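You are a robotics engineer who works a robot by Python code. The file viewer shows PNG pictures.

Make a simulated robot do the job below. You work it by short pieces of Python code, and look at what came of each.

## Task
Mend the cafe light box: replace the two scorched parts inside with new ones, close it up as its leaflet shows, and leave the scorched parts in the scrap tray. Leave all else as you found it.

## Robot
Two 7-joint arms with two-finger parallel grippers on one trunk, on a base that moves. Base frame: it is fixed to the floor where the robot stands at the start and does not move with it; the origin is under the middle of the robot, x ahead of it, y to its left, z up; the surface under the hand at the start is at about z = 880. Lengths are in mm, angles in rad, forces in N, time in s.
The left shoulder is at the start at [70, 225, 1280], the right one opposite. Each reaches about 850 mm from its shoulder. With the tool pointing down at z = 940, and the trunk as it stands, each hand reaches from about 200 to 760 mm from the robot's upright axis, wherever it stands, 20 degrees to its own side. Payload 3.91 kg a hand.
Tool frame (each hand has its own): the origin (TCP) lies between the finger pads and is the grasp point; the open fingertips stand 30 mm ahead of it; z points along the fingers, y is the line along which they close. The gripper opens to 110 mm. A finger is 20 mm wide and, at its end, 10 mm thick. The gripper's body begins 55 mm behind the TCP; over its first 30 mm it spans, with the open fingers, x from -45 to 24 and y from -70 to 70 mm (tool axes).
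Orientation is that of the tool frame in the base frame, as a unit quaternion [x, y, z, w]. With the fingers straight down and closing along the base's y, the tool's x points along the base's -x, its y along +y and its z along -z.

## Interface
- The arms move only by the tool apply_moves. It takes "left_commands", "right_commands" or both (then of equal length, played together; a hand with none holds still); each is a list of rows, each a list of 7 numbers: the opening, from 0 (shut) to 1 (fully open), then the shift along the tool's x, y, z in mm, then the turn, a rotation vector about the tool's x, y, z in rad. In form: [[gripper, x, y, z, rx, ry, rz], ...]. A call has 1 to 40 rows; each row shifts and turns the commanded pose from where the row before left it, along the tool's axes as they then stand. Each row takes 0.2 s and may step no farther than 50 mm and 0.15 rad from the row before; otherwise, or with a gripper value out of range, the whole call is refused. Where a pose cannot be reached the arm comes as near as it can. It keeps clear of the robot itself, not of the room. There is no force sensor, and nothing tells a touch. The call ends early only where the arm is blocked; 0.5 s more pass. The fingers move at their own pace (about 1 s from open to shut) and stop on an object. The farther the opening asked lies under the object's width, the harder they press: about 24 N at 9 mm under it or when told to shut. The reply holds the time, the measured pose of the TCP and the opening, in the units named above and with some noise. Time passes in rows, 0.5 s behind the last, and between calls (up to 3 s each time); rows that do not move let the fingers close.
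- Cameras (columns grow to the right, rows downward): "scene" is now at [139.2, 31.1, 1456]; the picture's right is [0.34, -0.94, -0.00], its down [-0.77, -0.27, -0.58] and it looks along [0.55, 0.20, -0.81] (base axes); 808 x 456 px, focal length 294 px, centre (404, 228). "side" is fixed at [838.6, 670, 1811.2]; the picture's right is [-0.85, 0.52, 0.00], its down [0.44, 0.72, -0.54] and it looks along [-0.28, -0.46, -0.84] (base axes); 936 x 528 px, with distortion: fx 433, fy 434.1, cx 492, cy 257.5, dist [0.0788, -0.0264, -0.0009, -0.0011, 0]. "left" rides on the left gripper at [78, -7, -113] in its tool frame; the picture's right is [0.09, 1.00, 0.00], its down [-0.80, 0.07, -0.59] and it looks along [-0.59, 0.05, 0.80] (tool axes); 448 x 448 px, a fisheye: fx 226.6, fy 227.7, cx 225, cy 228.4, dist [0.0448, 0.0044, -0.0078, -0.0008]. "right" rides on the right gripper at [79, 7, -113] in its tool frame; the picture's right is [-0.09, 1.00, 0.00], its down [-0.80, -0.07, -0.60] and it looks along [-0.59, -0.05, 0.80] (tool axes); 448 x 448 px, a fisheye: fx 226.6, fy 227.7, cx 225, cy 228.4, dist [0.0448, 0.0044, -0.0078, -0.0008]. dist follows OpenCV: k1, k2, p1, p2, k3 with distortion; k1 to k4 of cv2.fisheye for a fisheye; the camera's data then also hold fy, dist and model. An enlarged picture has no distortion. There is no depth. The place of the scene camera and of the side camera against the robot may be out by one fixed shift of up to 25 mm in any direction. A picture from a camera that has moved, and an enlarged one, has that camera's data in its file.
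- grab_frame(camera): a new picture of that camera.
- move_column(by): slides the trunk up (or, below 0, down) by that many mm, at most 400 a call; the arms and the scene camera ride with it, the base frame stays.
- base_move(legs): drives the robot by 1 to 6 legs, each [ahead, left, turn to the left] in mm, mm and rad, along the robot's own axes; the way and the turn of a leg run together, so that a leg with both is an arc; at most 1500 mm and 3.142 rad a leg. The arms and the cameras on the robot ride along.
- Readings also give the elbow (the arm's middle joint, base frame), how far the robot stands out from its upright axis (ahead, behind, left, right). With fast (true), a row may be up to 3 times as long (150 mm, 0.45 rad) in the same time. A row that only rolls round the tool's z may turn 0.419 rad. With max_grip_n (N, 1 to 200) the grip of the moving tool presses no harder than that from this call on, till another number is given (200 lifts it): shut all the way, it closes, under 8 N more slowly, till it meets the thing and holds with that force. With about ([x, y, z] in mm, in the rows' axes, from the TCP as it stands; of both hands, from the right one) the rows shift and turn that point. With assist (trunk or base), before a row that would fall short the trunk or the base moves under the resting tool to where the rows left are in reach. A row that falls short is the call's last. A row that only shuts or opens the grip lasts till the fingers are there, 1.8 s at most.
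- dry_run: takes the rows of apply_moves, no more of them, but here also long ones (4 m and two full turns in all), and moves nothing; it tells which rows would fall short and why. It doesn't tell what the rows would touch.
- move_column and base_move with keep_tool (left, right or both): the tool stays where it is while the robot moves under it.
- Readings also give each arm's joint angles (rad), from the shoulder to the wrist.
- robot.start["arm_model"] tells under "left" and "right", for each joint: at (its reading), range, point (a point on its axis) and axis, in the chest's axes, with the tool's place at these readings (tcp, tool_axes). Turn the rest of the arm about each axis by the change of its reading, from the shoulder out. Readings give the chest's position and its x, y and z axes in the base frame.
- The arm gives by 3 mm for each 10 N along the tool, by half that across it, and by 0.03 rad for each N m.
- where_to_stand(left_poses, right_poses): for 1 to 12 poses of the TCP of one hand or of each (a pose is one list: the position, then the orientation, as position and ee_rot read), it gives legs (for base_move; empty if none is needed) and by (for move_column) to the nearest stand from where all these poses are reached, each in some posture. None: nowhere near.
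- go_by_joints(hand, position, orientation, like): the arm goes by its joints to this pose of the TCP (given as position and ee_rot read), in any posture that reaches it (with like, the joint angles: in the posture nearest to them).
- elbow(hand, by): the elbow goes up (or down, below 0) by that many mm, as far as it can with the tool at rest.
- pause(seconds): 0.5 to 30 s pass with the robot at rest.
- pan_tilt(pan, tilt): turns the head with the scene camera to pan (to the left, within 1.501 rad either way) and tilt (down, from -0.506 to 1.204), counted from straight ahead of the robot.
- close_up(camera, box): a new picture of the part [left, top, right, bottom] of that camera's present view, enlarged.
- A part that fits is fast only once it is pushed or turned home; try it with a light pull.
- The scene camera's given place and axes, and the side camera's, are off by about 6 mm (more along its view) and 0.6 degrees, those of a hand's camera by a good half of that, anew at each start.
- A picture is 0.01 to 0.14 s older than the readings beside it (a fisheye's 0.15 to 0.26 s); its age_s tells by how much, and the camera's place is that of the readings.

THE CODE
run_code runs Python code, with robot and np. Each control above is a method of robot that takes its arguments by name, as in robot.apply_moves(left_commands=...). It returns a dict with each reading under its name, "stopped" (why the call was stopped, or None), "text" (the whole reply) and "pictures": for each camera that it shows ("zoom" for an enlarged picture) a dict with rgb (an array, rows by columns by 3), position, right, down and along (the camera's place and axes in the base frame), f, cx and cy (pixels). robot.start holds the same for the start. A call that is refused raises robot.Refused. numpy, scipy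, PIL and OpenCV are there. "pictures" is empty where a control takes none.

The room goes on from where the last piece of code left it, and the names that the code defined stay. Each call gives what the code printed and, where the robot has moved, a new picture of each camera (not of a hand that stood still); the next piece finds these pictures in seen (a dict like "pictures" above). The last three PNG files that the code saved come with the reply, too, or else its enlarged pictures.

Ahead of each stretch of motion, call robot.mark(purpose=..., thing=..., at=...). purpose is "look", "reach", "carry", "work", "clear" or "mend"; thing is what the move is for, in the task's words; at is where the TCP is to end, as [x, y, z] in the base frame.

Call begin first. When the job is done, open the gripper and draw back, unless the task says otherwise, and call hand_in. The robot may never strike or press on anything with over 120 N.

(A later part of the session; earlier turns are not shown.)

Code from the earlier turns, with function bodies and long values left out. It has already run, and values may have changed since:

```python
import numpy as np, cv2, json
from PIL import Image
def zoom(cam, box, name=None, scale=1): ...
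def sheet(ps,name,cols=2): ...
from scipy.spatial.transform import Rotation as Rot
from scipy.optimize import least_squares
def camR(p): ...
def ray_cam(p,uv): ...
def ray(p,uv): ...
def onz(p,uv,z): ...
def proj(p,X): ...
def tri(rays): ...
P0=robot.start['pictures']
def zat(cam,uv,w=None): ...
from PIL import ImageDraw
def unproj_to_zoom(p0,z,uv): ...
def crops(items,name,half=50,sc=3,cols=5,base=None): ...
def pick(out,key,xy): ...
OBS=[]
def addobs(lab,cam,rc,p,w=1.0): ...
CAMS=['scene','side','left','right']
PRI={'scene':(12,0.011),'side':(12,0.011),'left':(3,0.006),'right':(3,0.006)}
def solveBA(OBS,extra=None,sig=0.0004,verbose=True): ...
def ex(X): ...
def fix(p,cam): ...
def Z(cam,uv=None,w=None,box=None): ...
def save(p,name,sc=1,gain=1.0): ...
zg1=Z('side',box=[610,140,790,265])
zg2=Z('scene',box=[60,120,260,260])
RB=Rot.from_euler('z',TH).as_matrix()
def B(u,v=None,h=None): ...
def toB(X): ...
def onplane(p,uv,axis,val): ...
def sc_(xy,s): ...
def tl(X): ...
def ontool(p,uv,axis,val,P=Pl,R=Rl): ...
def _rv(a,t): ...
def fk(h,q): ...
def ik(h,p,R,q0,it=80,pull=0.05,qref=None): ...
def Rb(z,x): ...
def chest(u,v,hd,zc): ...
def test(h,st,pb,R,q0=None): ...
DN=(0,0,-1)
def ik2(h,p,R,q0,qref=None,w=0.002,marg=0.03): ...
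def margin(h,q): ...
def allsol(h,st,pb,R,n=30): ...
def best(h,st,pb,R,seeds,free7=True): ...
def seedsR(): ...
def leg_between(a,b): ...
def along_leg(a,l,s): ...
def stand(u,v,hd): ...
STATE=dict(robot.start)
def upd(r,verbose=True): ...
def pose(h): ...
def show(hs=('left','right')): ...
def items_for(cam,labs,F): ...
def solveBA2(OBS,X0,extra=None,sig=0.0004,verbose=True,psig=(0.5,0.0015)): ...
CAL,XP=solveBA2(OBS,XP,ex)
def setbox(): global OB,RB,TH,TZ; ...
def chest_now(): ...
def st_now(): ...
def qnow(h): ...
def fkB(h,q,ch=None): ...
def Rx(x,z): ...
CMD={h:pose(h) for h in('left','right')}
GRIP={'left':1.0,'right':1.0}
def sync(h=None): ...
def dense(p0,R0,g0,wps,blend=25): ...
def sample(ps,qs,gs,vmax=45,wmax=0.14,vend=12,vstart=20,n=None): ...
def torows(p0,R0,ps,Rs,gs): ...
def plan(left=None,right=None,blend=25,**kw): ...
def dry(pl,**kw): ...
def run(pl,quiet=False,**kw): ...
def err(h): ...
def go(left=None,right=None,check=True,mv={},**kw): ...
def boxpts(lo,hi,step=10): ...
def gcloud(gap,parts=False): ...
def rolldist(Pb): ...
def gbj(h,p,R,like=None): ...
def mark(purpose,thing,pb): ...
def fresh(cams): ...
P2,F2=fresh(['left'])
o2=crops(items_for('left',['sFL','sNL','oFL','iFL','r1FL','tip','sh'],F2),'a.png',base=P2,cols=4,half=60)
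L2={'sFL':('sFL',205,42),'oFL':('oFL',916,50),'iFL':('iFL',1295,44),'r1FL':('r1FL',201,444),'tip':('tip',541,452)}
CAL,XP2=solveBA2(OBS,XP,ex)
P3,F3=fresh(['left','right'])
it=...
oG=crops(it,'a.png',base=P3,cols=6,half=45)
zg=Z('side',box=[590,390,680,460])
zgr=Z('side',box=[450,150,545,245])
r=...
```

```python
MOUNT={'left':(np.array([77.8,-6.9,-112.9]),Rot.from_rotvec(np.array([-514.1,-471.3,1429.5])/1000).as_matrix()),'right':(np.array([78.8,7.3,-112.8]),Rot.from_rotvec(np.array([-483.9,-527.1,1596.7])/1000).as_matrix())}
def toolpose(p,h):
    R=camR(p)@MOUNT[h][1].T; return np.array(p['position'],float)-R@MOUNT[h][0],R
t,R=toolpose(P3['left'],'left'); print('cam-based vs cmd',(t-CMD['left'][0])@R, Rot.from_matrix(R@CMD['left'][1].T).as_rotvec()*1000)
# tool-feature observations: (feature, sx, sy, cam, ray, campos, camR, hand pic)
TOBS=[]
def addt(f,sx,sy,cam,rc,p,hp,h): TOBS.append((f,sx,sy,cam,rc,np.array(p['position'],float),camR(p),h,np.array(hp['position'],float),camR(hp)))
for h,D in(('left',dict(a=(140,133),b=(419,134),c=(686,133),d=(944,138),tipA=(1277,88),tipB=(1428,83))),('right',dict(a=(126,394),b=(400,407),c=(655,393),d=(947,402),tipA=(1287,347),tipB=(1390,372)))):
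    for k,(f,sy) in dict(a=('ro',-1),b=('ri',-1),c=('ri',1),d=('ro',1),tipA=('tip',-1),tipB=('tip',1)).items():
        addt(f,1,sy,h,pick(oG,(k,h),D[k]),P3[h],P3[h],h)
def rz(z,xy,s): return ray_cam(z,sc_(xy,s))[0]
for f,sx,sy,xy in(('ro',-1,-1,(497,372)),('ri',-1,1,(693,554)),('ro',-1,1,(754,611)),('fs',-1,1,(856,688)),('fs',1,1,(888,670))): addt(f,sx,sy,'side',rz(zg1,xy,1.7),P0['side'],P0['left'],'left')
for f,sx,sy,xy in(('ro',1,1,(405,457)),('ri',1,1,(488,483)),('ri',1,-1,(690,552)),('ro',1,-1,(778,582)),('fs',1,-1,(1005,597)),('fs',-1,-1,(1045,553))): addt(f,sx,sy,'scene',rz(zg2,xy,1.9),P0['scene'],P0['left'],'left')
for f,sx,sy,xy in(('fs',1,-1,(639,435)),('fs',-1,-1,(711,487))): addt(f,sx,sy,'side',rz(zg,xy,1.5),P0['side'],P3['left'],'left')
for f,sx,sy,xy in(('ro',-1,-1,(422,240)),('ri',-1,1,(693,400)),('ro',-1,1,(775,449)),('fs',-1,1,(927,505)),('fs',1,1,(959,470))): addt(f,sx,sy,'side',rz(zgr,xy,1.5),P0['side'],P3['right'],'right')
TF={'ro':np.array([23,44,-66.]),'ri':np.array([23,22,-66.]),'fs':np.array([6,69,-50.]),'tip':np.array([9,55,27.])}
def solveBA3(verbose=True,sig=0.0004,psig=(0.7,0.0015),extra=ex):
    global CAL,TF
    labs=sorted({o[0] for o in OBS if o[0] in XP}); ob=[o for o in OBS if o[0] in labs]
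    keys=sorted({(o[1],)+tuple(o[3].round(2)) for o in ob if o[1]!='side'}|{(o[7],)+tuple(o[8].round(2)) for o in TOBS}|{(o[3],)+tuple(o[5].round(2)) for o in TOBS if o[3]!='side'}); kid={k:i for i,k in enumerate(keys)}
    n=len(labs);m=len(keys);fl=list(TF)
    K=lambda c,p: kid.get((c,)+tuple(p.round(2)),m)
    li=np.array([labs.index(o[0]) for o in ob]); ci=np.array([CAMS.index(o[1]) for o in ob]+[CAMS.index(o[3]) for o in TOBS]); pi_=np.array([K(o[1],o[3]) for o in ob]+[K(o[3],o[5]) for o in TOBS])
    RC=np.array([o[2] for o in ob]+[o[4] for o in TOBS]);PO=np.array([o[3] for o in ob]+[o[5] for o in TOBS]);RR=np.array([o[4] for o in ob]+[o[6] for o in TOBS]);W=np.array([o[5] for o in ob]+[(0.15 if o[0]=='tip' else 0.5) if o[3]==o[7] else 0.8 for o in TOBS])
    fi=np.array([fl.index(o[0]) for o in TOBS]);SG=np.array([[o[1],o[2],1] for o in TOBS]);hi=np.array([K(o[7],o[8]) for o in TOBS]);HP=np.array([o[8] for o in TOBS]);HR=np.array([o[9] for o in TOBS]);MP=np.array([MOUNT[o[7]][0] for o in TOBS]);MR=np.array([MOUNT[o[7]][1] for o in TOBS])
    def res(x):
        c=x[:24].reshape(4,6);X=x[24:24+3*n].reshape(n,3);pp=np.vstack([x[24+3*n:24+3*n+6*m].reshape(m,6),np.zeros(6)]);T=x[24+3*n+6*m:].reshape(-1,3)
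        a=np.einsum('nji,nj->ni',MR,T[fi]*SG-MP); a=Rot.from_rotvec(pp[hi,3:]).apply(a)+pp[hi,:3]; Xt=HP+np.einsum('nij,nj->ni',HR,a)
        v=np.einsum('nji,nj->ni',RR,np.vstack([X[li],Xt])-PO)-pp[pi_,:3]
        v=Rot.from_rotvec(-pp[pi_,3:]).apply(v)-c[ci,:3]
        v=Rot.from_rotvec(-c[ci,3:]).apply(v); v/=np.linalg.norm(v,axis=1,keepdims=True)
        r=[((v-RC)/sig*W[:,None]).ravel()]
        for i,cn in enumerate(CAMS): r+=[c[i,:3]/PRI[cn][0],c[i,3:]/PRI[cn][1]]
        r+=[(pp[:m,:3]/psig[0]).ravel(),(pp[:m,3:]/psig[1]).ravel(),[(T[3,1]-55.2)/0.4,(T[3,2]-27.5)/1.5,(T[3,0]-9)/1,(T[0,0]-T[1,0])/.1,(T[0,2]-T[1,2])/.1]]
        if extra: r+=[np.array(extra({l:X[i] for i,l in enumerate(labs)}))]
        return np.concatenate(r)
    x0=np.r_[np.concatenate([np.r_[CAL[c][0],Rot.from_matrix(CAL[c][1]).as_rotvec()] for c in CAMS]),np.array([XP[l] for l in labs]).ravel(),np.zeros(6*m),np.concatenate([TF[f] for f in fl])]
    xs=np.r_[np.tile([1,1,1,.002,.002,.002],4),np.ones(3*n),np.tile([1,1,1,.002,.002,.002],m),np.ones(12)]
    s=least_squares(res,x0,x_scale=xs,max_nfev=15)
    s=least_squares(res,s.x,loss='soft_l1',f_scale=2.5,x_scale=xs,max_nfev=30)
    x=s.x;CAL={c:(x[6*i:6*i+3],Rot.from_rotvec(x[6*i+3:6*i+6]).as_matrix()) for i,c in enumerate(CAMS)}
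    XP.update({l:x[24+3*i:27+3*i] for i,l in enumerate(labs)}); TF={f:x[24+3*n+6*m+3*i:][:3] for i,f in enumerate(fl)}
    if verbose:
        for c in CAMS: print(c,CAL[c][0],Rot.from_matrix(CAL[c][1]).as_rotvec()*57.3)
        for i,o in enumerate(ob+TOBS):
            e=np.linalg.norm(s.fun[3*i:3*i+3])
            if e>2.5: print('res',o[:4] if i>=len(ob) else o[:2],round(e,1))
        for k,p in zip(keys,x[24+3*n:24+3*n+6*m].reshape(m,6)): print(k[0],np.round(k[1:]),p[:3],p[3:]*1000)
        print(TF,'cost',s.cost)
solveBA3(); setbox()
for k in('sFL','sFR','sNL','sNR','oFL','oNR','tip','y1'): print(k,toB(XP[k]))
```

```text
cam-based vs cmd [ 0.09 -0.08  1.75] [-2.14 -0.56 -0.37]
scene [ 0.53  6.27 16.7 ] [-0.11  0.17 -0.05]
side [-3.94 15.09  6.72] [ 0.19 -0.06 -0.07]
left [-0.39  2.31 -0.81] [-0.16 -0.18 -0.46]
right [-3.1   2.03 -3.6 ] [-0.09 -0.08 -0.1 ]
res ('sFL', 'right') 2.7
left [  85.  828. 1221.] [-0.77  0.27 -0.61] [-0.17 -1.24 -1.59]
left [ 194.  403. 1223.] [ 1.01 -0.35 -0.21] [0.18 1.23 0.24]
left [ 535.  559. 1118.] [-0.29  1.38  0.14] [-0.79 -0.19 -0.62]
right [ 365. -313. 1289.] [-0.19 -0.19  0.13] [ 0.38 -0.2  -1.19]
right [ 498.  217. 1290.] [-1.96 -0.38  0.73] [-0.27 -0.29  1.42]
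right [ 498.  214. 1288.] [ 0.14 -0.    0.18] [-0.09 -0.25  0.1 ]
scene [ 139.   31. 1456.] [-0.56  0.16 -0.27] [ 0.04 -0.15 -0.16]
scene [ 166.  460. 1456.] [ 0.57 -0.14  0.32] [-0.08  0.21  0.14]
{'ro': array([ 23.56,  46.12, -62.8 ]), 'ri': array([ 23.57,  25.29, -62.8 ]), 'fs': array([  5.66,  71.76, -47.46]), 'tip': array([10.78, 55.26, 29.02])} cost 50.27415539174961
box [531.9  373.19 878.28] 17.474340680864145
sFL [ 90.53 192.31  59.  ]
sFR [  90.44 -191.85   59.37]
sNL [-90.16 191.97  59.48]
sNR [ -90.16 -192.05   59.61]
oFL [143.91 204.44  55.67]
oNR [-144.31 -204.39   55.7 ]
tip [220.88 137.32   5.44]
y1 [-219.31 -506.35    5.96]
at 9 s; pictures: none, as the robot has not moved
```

```python
SD_tip=toB(XP['tip']); SD_sh=SD_tip+(np.array([217.1,240.0,10.4])-[221.4,137.6,5.1])*0.998; SD_ax=(SD_sh-SD_tip)/np.linalg.norm(SD_sh-SD_tip)
SD_c=SD_sh+SD_ax*10.5
SD_HOME=(B(SD_tip),B(SD_sh))
Rpick=Rx(-SD_ax,(0.06,0,-1)); zb_=RB.T@Rpick[:,2]
Ppick=SD_c-zb_*23
Rpre=Rx(-SD_ax,(0.1,0,-1))
mark('reach','screwdriver',Ppick)
r=go(left=[(B(Ppick+[-12,0,75]),Rx(-SD_ax,(0.16,0,-1)),0.45),(B(Ppick-zb_*32),Rpick,0.38)])
```

```text
left err (array([ 1.5, -1.7,  0.2]), array([ 2.5,  0.3, -1.1]))
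left tcp [214.47 245.34  66.32] z [ 0.06  0.06 -1.  ] x [ 0.04 -1.   -0.05] gap 42.0 q [ 0.96 -0.22 -0.24  0.68  0.1  -1.61  1.77] elbow [-150.  324.  249.]
base [-462.18  151.7 ] 0.054 chest [52.8, 379.5, 1280.5] t 11.6
at 12 s; pictures: scene, left, side
```

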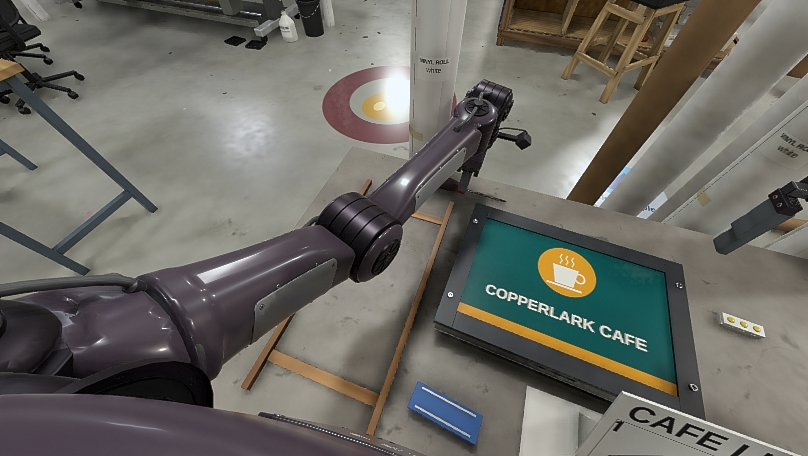

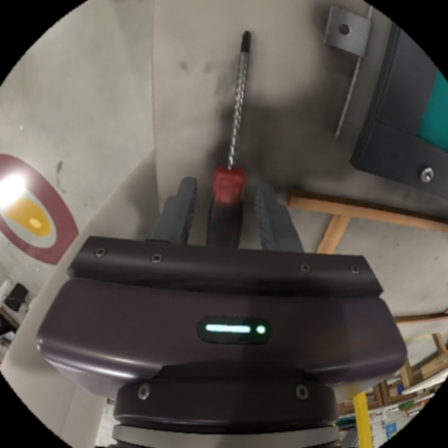

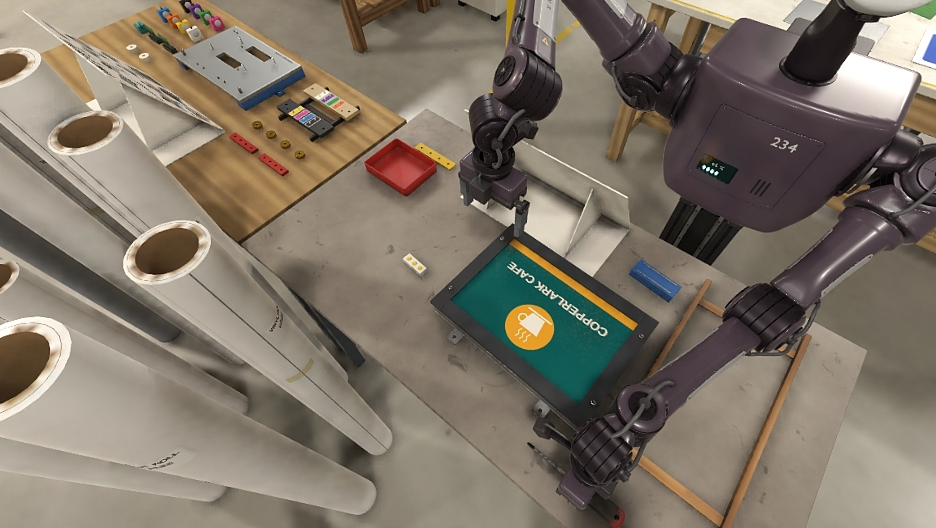

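```python
def overlay(z,pts=(),lines=(),name='a.png',sc=2,gain=1.2,ret=False):
    a=(255*(z['rgb']/255.)**(1/gain)).astype(np.uint8)
    im=Image.fromarray(a).resize((int(a.shape[1]*sc),int(a.shape[0]*sc)),Image.BICUBIC); d=ImageDraw.Draw(im)
    f=lambda X:(proj(z,X)+.5)*sc-.5
    for X in pts:
        x,y=f(X)[0]; d.line([x-6,y,x+6,y],fill=(255,0,255)); d.line([x,y-6,x,y+6],fill=(255,0,255))
    for L in lines:
        L=np.array(L); L=np.vstack([np.linspace(L[i],L[i+1],8) for i in range(len(L)-1)]); d.line([tuple(p) for p in f(L)],fill=(0,255,255))
    if ret: return np.array(im)
    im.save(name)
z=Z('left',box=[170,20,400,250])
t,R=toolpose(seen['left'],'left'); print('cam-based vs cmd',(t-CMD['left'][0])@R)
overlay(z,[B(SD_tip),B(SD_sh),XP['sFL'],XP['oFL'],XP['r1FL']],[[t+R@[0,0,55]+R@[x,0,0] for x in(-30,120)]],sc=2.5)
```

```text
cam-based vs cmd [ 2.31 -2.89  0.15]
at 12 s; pictures: a.png
```

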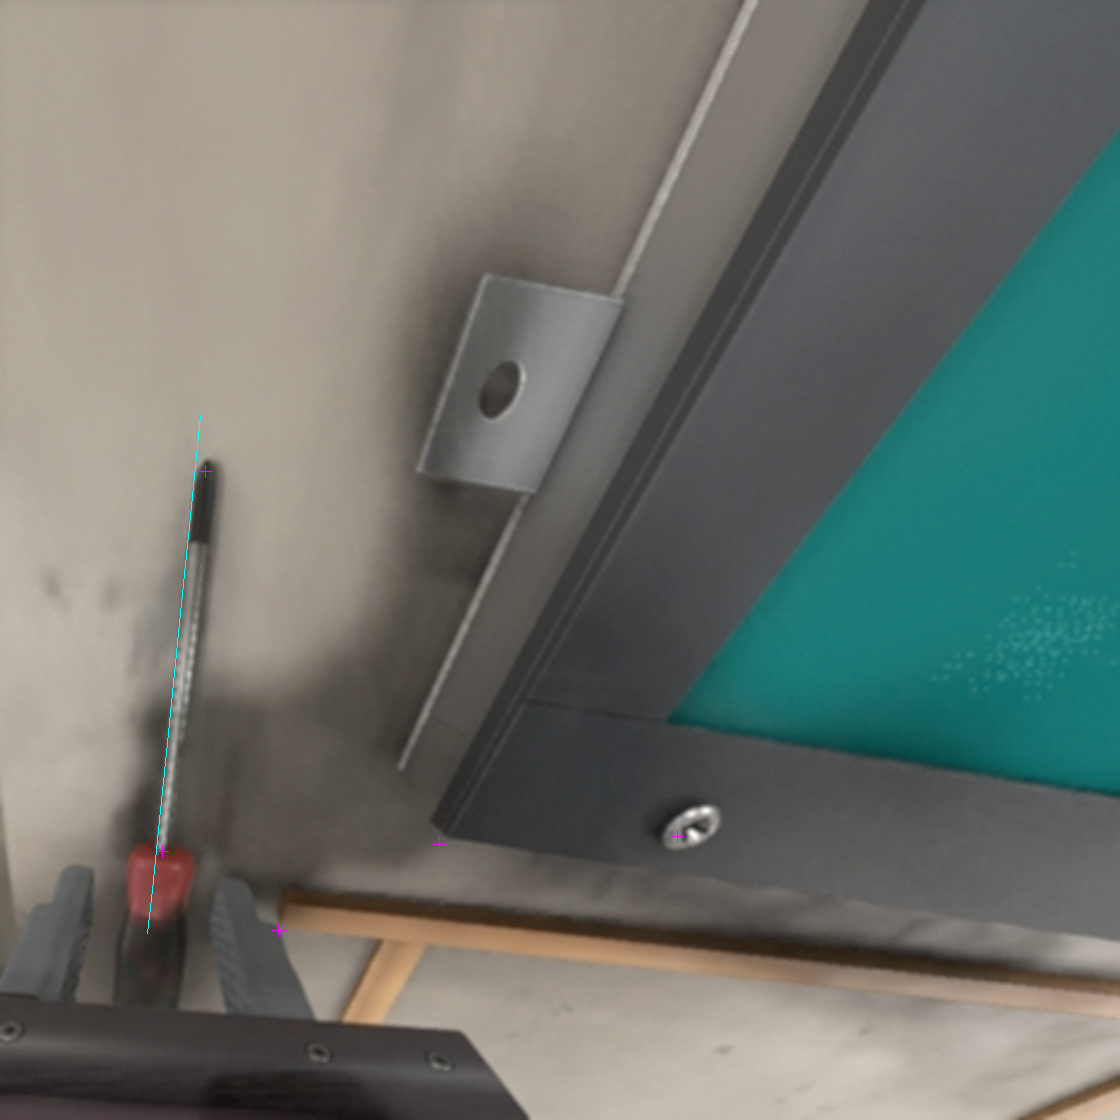

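```python
def grip(h,g,**kw):
    r=upd(robot.apply_moves(**{h+'_commands':[[float(g),0,0,0,0,0,0]]},**kw)); GRIP[h]=float(g); return r
def addrow(pl,h,g=None,n=1):
    for k,p in pl.items():
        for _ in range(n):
            gg=g if(k==h and g is not None) else p['gs'][-1]
            p['rows'].append([float(gg),0,0,0,0,0,0]); p['ps']=np.vstack([p['ps'],p['ps'][-1:]]); p['Rs']=np.concatenate([p['Rs'],p['Rs'][-1:]]); p['gs']=np.r_[p['gs'],gg]
    return pl
pl=plan(left=[(B(Ppick+[-1.5,0.5,0]),Rpick,0.35)],vmax=15,vend=6)
addrow(pl,'left',None,1); addrow(pl,'left',0.0)
if dry(pl): r=run(pl)
z=Z('left',box=[170,20,300,250]); save(z,'a.png',2,1.3)
z=Z('scene',(475,185),100); save(z,'b.png',1.5,1.3)
```

```text
dry 5 rows: every row is in reach
left err (array([ 2.4, -0.5,  0.3]), array([ 3. ,  3.2, -3.8]))
left tcp [215.74 248.71  34.52] z [ 0.06  0.06 -1.  ] x [ 0.04 -1.   -0.06] gap 26.7 q [ 0.96 -0.22 -0.23  0.59  0.1  -1.52  1.77] elbow [-150.  324.  249.]
base [-462.18  151.7 ] 0.054 chest [53.0, 379.6, 1280.5] t 14.0
at 14 s; pictures: scene, left, side, a.png, b.png
```

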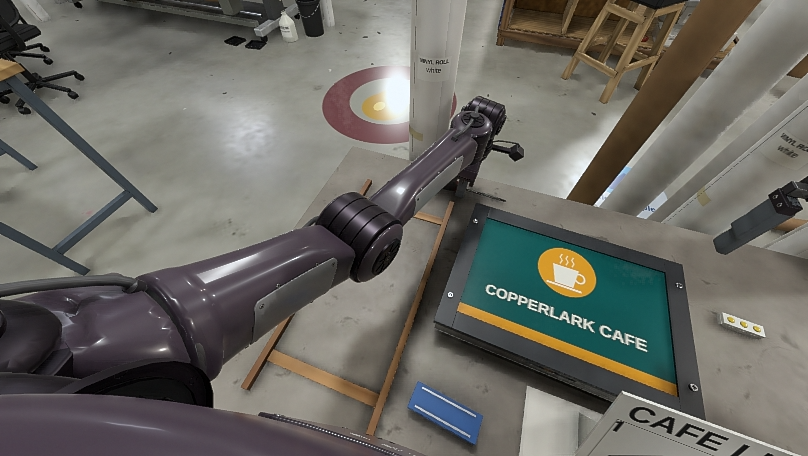

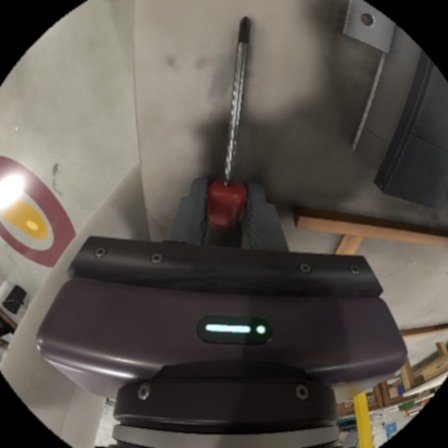

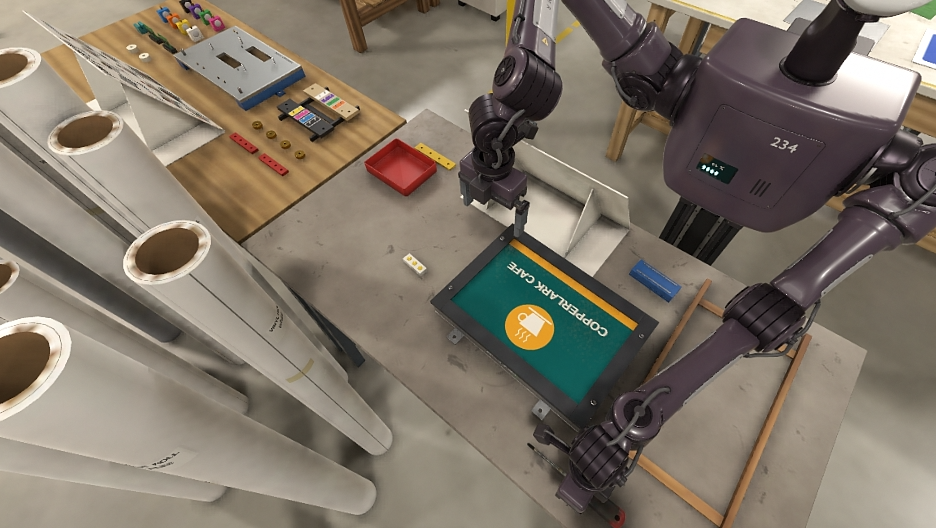

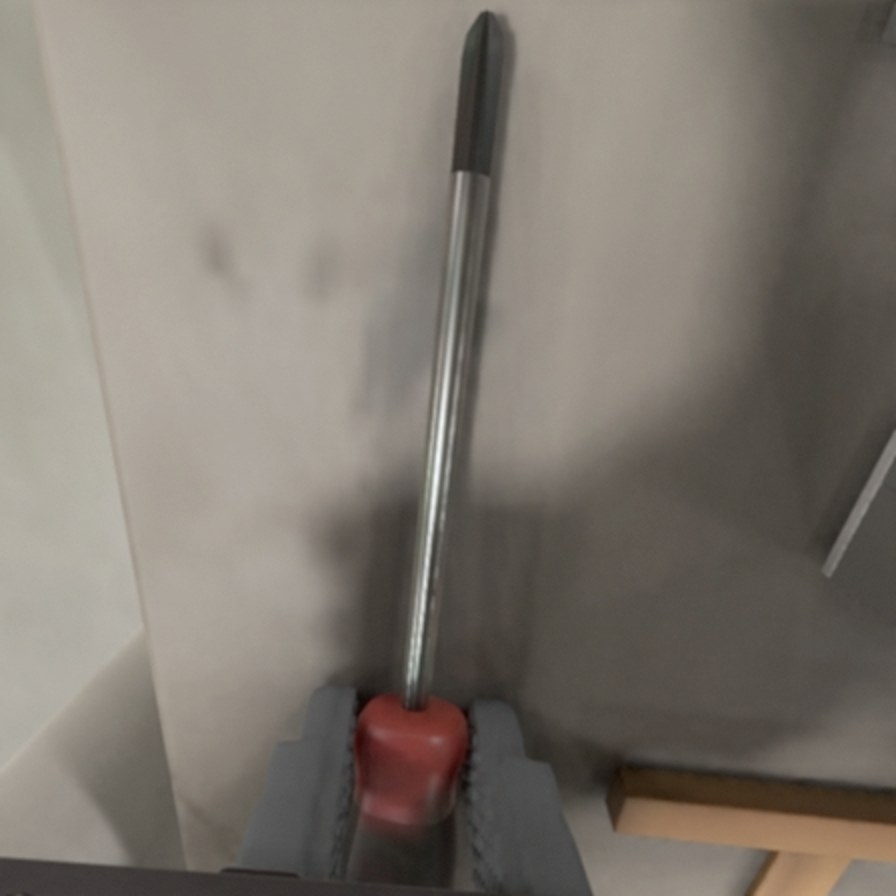

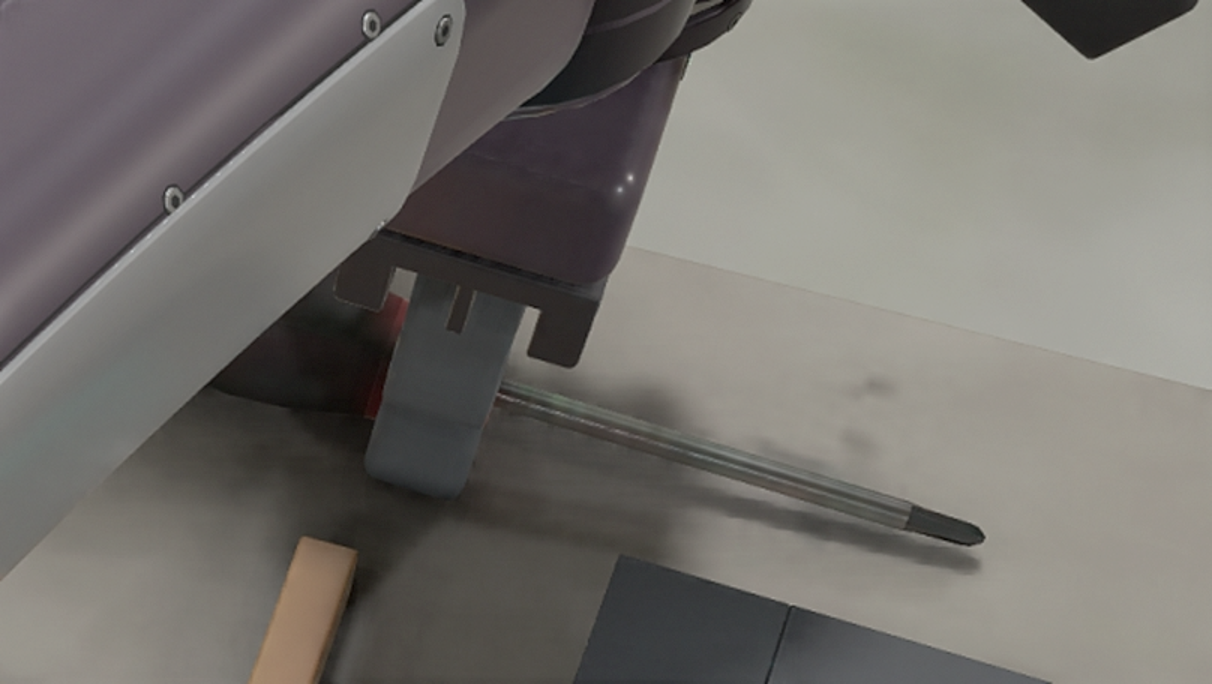

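```python
PICK_CMD=CMD['left']
def column(by,**kw):
    r=upd(robot.move_column(by=float(by),**kw))
    for h in CMD:
        if kw.get('keep_tool') not in(h,'both'): CMD[h]=(CMD[h][0]+[0,0,by],CMD[h][1])
    print([err(h) for h in CMD]); show(); return r
HO=np.array([40,150,250.]); psi=np.radians(-45); zl=np.array([np.cos(psi),np.sin(psi),0])
mark('carry','screwdriver',HO-zl*23)
column(140)
RHl=Rb(zl,DN); RHr=Rb(DN,zl)
print(best('left',st_now(),HO-zl*23,RHl,[qnow('left')],False))
for pb in(HO+[0,0,50],HO+[0,0,150],(20,0,420)):
    m,q,P=best('right',st_now(),pb,RHr,[np.array([2.2,.3,-2,1.6,-1,.6,.6])],False); print(m,q,P[3])
q0=qnow('right')
for s in np.linspace(0,1,9):
    t,Rr,P=fkB('right',q0*(1-s)+q*s); print('   ',t.round(),Rr[:,2].round(2),P[3].round())
z=Z('left',box=[170,20,300,250]); save(z,'a.png',2,1.3)
```

```text
[(array([ 2.1, -1. , -0.1]), array([ 6.2,  5.6, -3.6])), (array([ 0.8, -3.5, -1.6]), array([ 2. , -0.2, -0. ]))]
left tcp [215.4  248.29 174.12] z [ 0.05  0.06 -1.  ] x [ 0.04 -1.   -0.06] gap 26.7 q [ 0.95 -0.22 -0.23  0.6   0.07 -1.52  1.8 ] elbow [-154.  323.  385.]
right tcp [  -0.26 -144.37  435.62] z [-0.  0. -1.] x [-1.   -0.06  0.  ] gap 110.0 q [-0.35  2.37  0.46  1.92 -1.25  0.68  2.36] elbow [-275. -268.  743.]
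base [-462.18  151.7 ] 0.054 chest [53.7, 380.7, 1419.7] t 16.4
(0.6355422130885695, array([ 0.5 ,  0.78, -1.34,  1.88,  0.41,  0.02,  0.74]), array([[-400.77,  310.74,  541.82],
       [-404.55,  380.64,  541.82],
       [-377.16,  445.78,  486.04],
       [-301.95,  584.6 ,  346.11],
       [-164.39,  352.86,  251.16],
       [-110.66,  300.57,  249.99],
       [ -71.77,  261.67,  250.  ]]))
0.4004098234188196 [ 2.05  0.15 -2.17  1.55 -1.06  0.48  0.65] [-108.73  -81.65  670.  ]
0.3714898589123621 [ 2.3   0.12 -2.19  1.55 -1.07  0.73  0.65] [-148.63  -77.29  733.09]
0.26383037421952893 [ 2.45  0.54 -2.29  1.83 -1.2   0.66  0.4 ] [-194.85 -200.29  738.34]
    [  -4. -144.  437.] [-0.  0. -1.] [-271. -269.  742.]
    [ -21. -219.  444.] [ 0.1   0.18 -0.98] [-342. -321.  704.]
    [ -31. -233.  415.] [ 0.17  0.4  -0.9 ] [-374. -356.  637.]
    [ -21. -187.  384.] [ 0.16  0.61 -0.78] [-361. -370.  569.]
    [  -5. -103.  372.] [ 0.06  0.73 -0.68] [-309. -364.  526.]
    [ -1. -16. 377.] [-0.1   0.73 -0.68] [-242. -340.  526.]
    [ -7.  42. 383.] [-0.2   0.59 -0.78] [-185. -302.  572.]
    [ -2.  48. 388.] [-0.17  0.33 -0.93] [-164. -255.  650.]
    [ 25.  -2. 417.] [-0.  0. -1.] [-188. -203.  737.]
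at 16 s; pictures: scene, right, left, side, a.png
```

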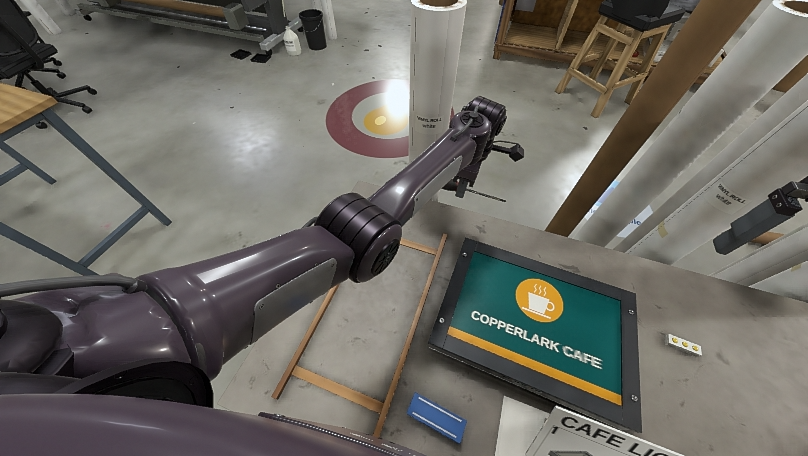

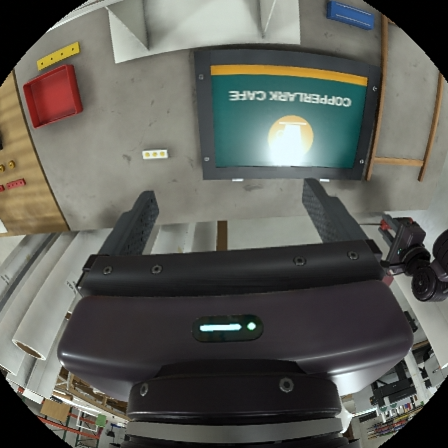

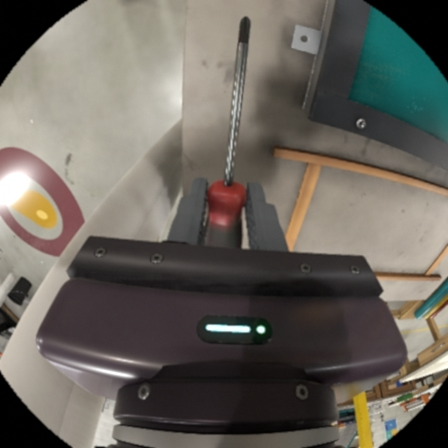

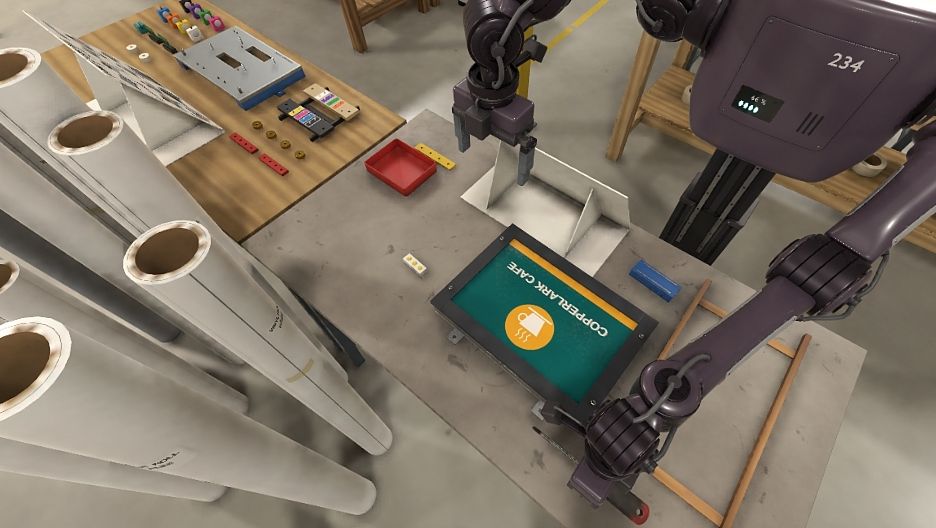

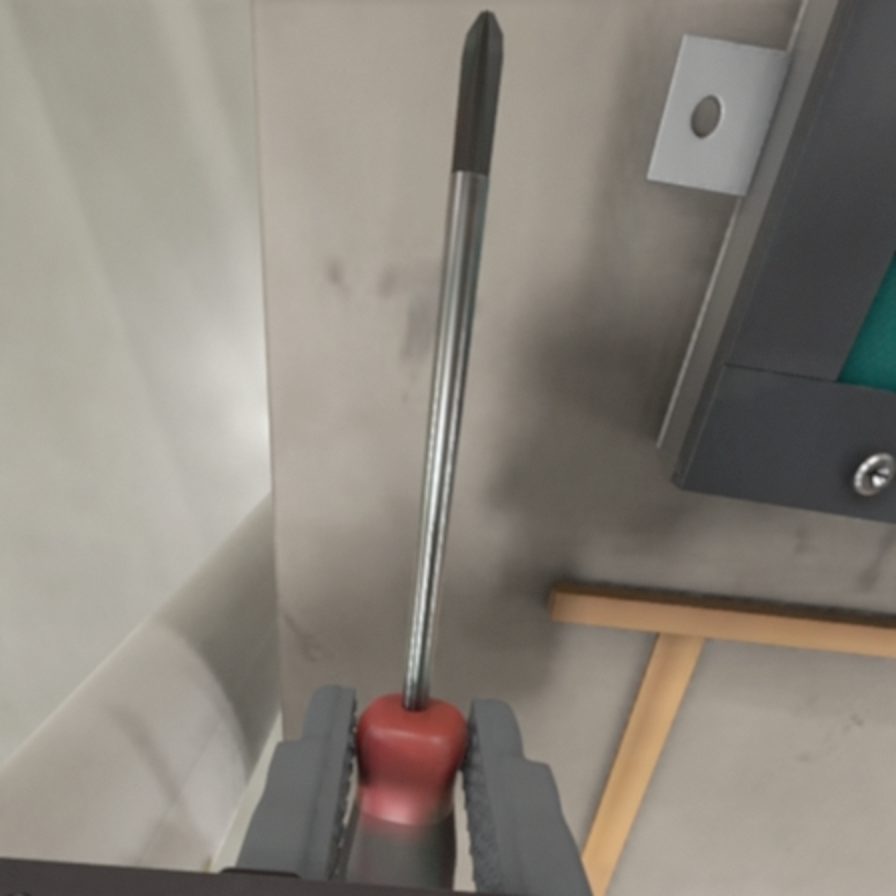

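```python
pb=(25,40,415)
m,q,P=best('right',st_now(),pb,RHr,[np.array([2.2,.3,-2,1.6,-1,.6,.6])],False); print(m,q)
mark('reach','screwdriver handle',HO+[0,0,50])
gbj('right',B(pb),RHr,q)
pl=plan(left=[(B(HO-zl*23),RHl,None)]); dry(pl)
```

```text
0.30794809593973804 [ 2.41  0.43 -2.26  1.78 -1.16  0.67  0.49]

err (array([-0.1,  0.3,  0.5]), array([-3.4,  2.1, -2.3]))
right tcp [ 24.95  40.28 415.52] z [-0. -0. -1.] x [ 0.71 -0.71  0.  ] gap 110.0 q [ 2.4   0.46 -2.2   1.8  -1.21  0.65  0.49] elbow [-175. -179.  738.]
base [-462.18  151.7 ] 0.054 chest [53.2, 381.5, 1420.1] t 23.0
dry 21 rows: every row is in reach
at 23 s; pictures: scene, right, side
```

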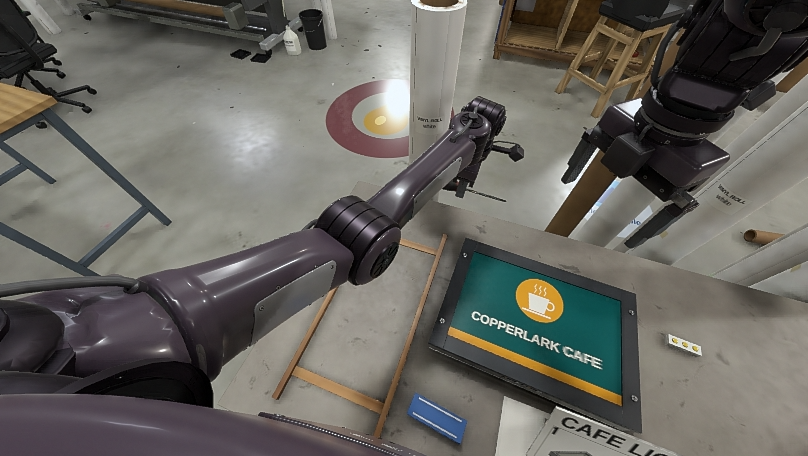

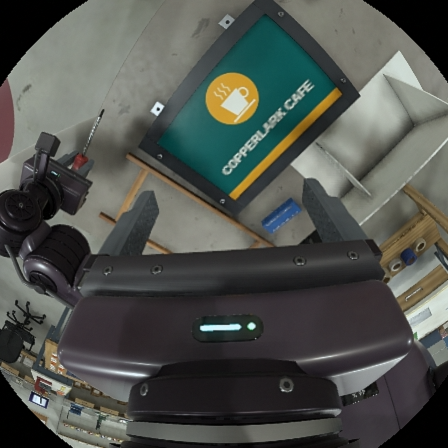

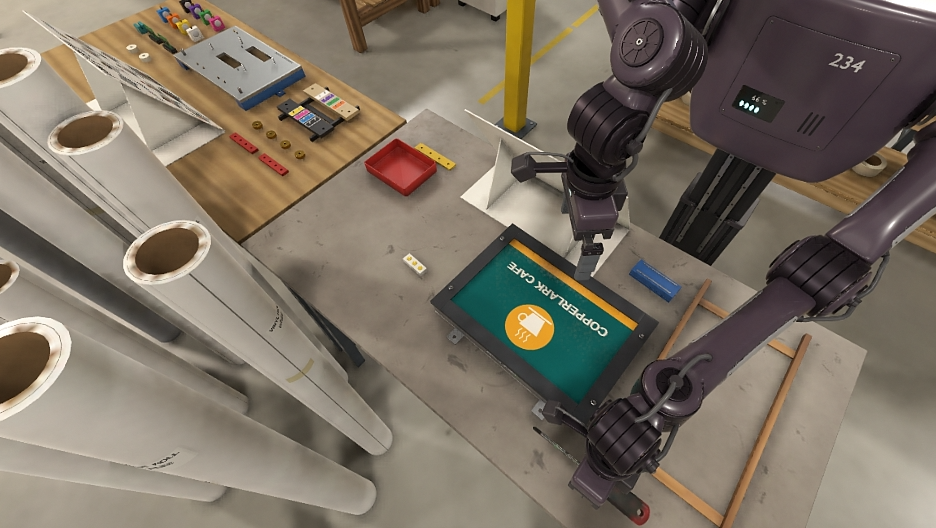

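```python
mark('carry','screwdriver',HO-zl*23)
r=go(left=[(B(HO-zl*23),RHl,None)],right=[(B(HO+[0,0,140]),RHr,0.45)])
```

```text
left err (array([1.4, 0.8, 0.3]), array([-0.5,  1.9, -3.7]))
right err (array([-0.7, -0.6, -0.1]), array([-6.2,  1.4, -0.3]))
left tcp [ 25.13 167.08 250.32] z [ 0.7  -0.71 -0.  ] x [-0. -0. -1.] gap 26.7 q [ 0.88  0.79 -1.82  1.87  0.69 -0.06  0.9 ] elbow [-246.  588.  391.]
right tcp [ 39.28 149.41 389.92] z [-0.   -0.01 -1.  ] x [ 0.71 -0.71  0.  ] gap 49.4 q [ 2.24  0.16 -2.12  1.57 -1.16  0.66  0.63] elbow [-136.  -86.  719.]
base [-462.18  151.7 ] 0.054 chest [52.7, 382.8, 1420.7] t 28.6
at 29 s; pictures: scene, right, left, side
```

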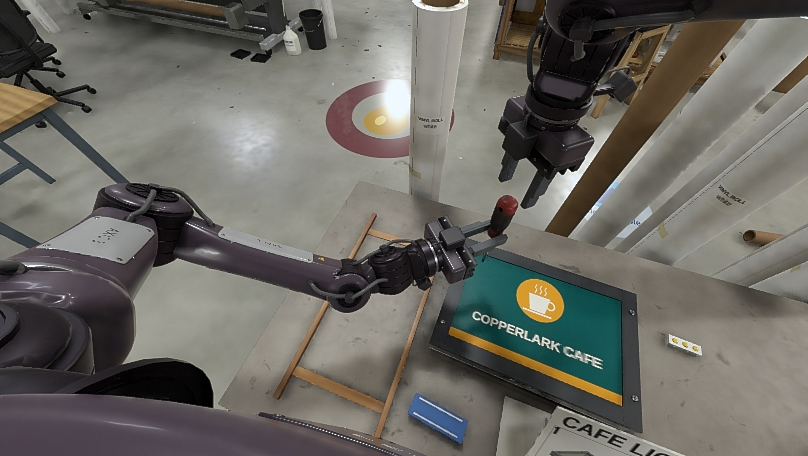

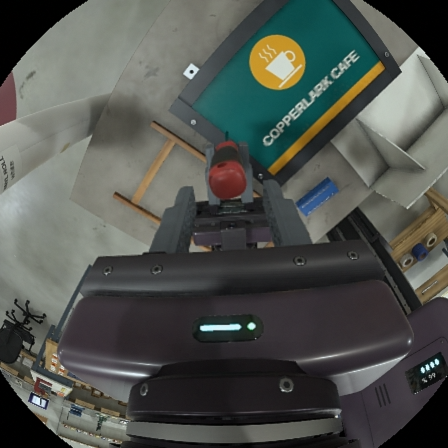

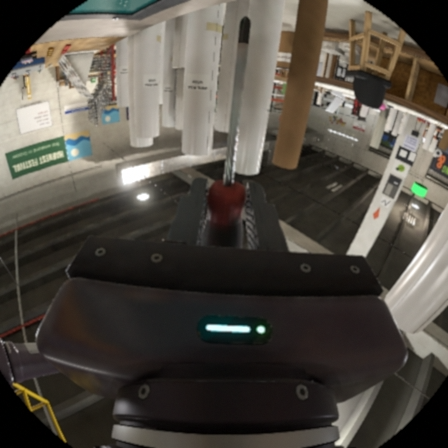

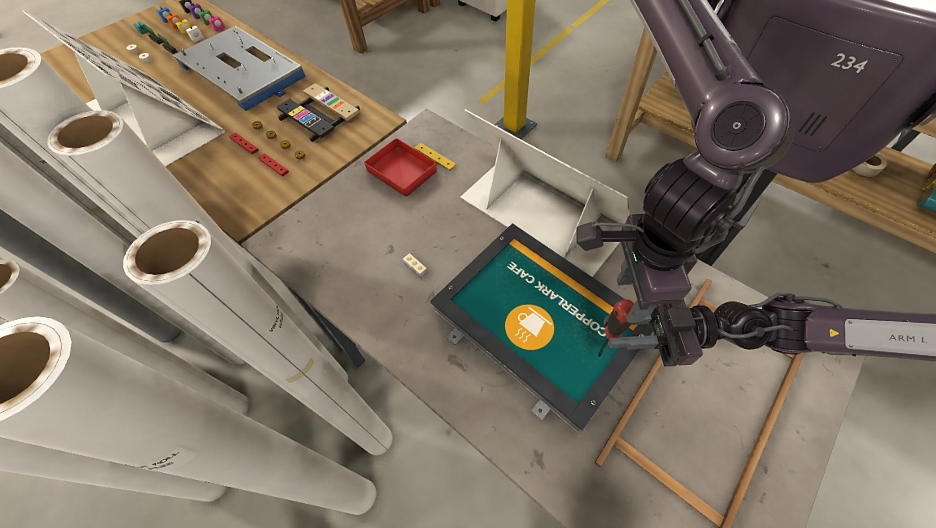

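```python
za=Z('side',box=[570,280,700,365]); zb=Z('scene',box=[455,160,575,270]); zc=Z('right',box=[185,120,270,205]); zd=Z('left',box=[170,10,300,230])
axis=[B(HO+[0,0,-113]),B(HO+[0,0,93])]
overlay(za,axis,[axis],'a.png',sc=1.6,gain=1.4); overlay(zb,axis,[axis],'b.png',sc=1.8,gain=1.4)
sheet([overlay(zc,axis,[axis],sc=2,gain=1.5,ret=True),overlay(zd,axis,[axis],sc=2,gain=1.5,ret=True)],'c.png')
```

```text
at 29 s; pictures: a.png, b.png, c.png
```

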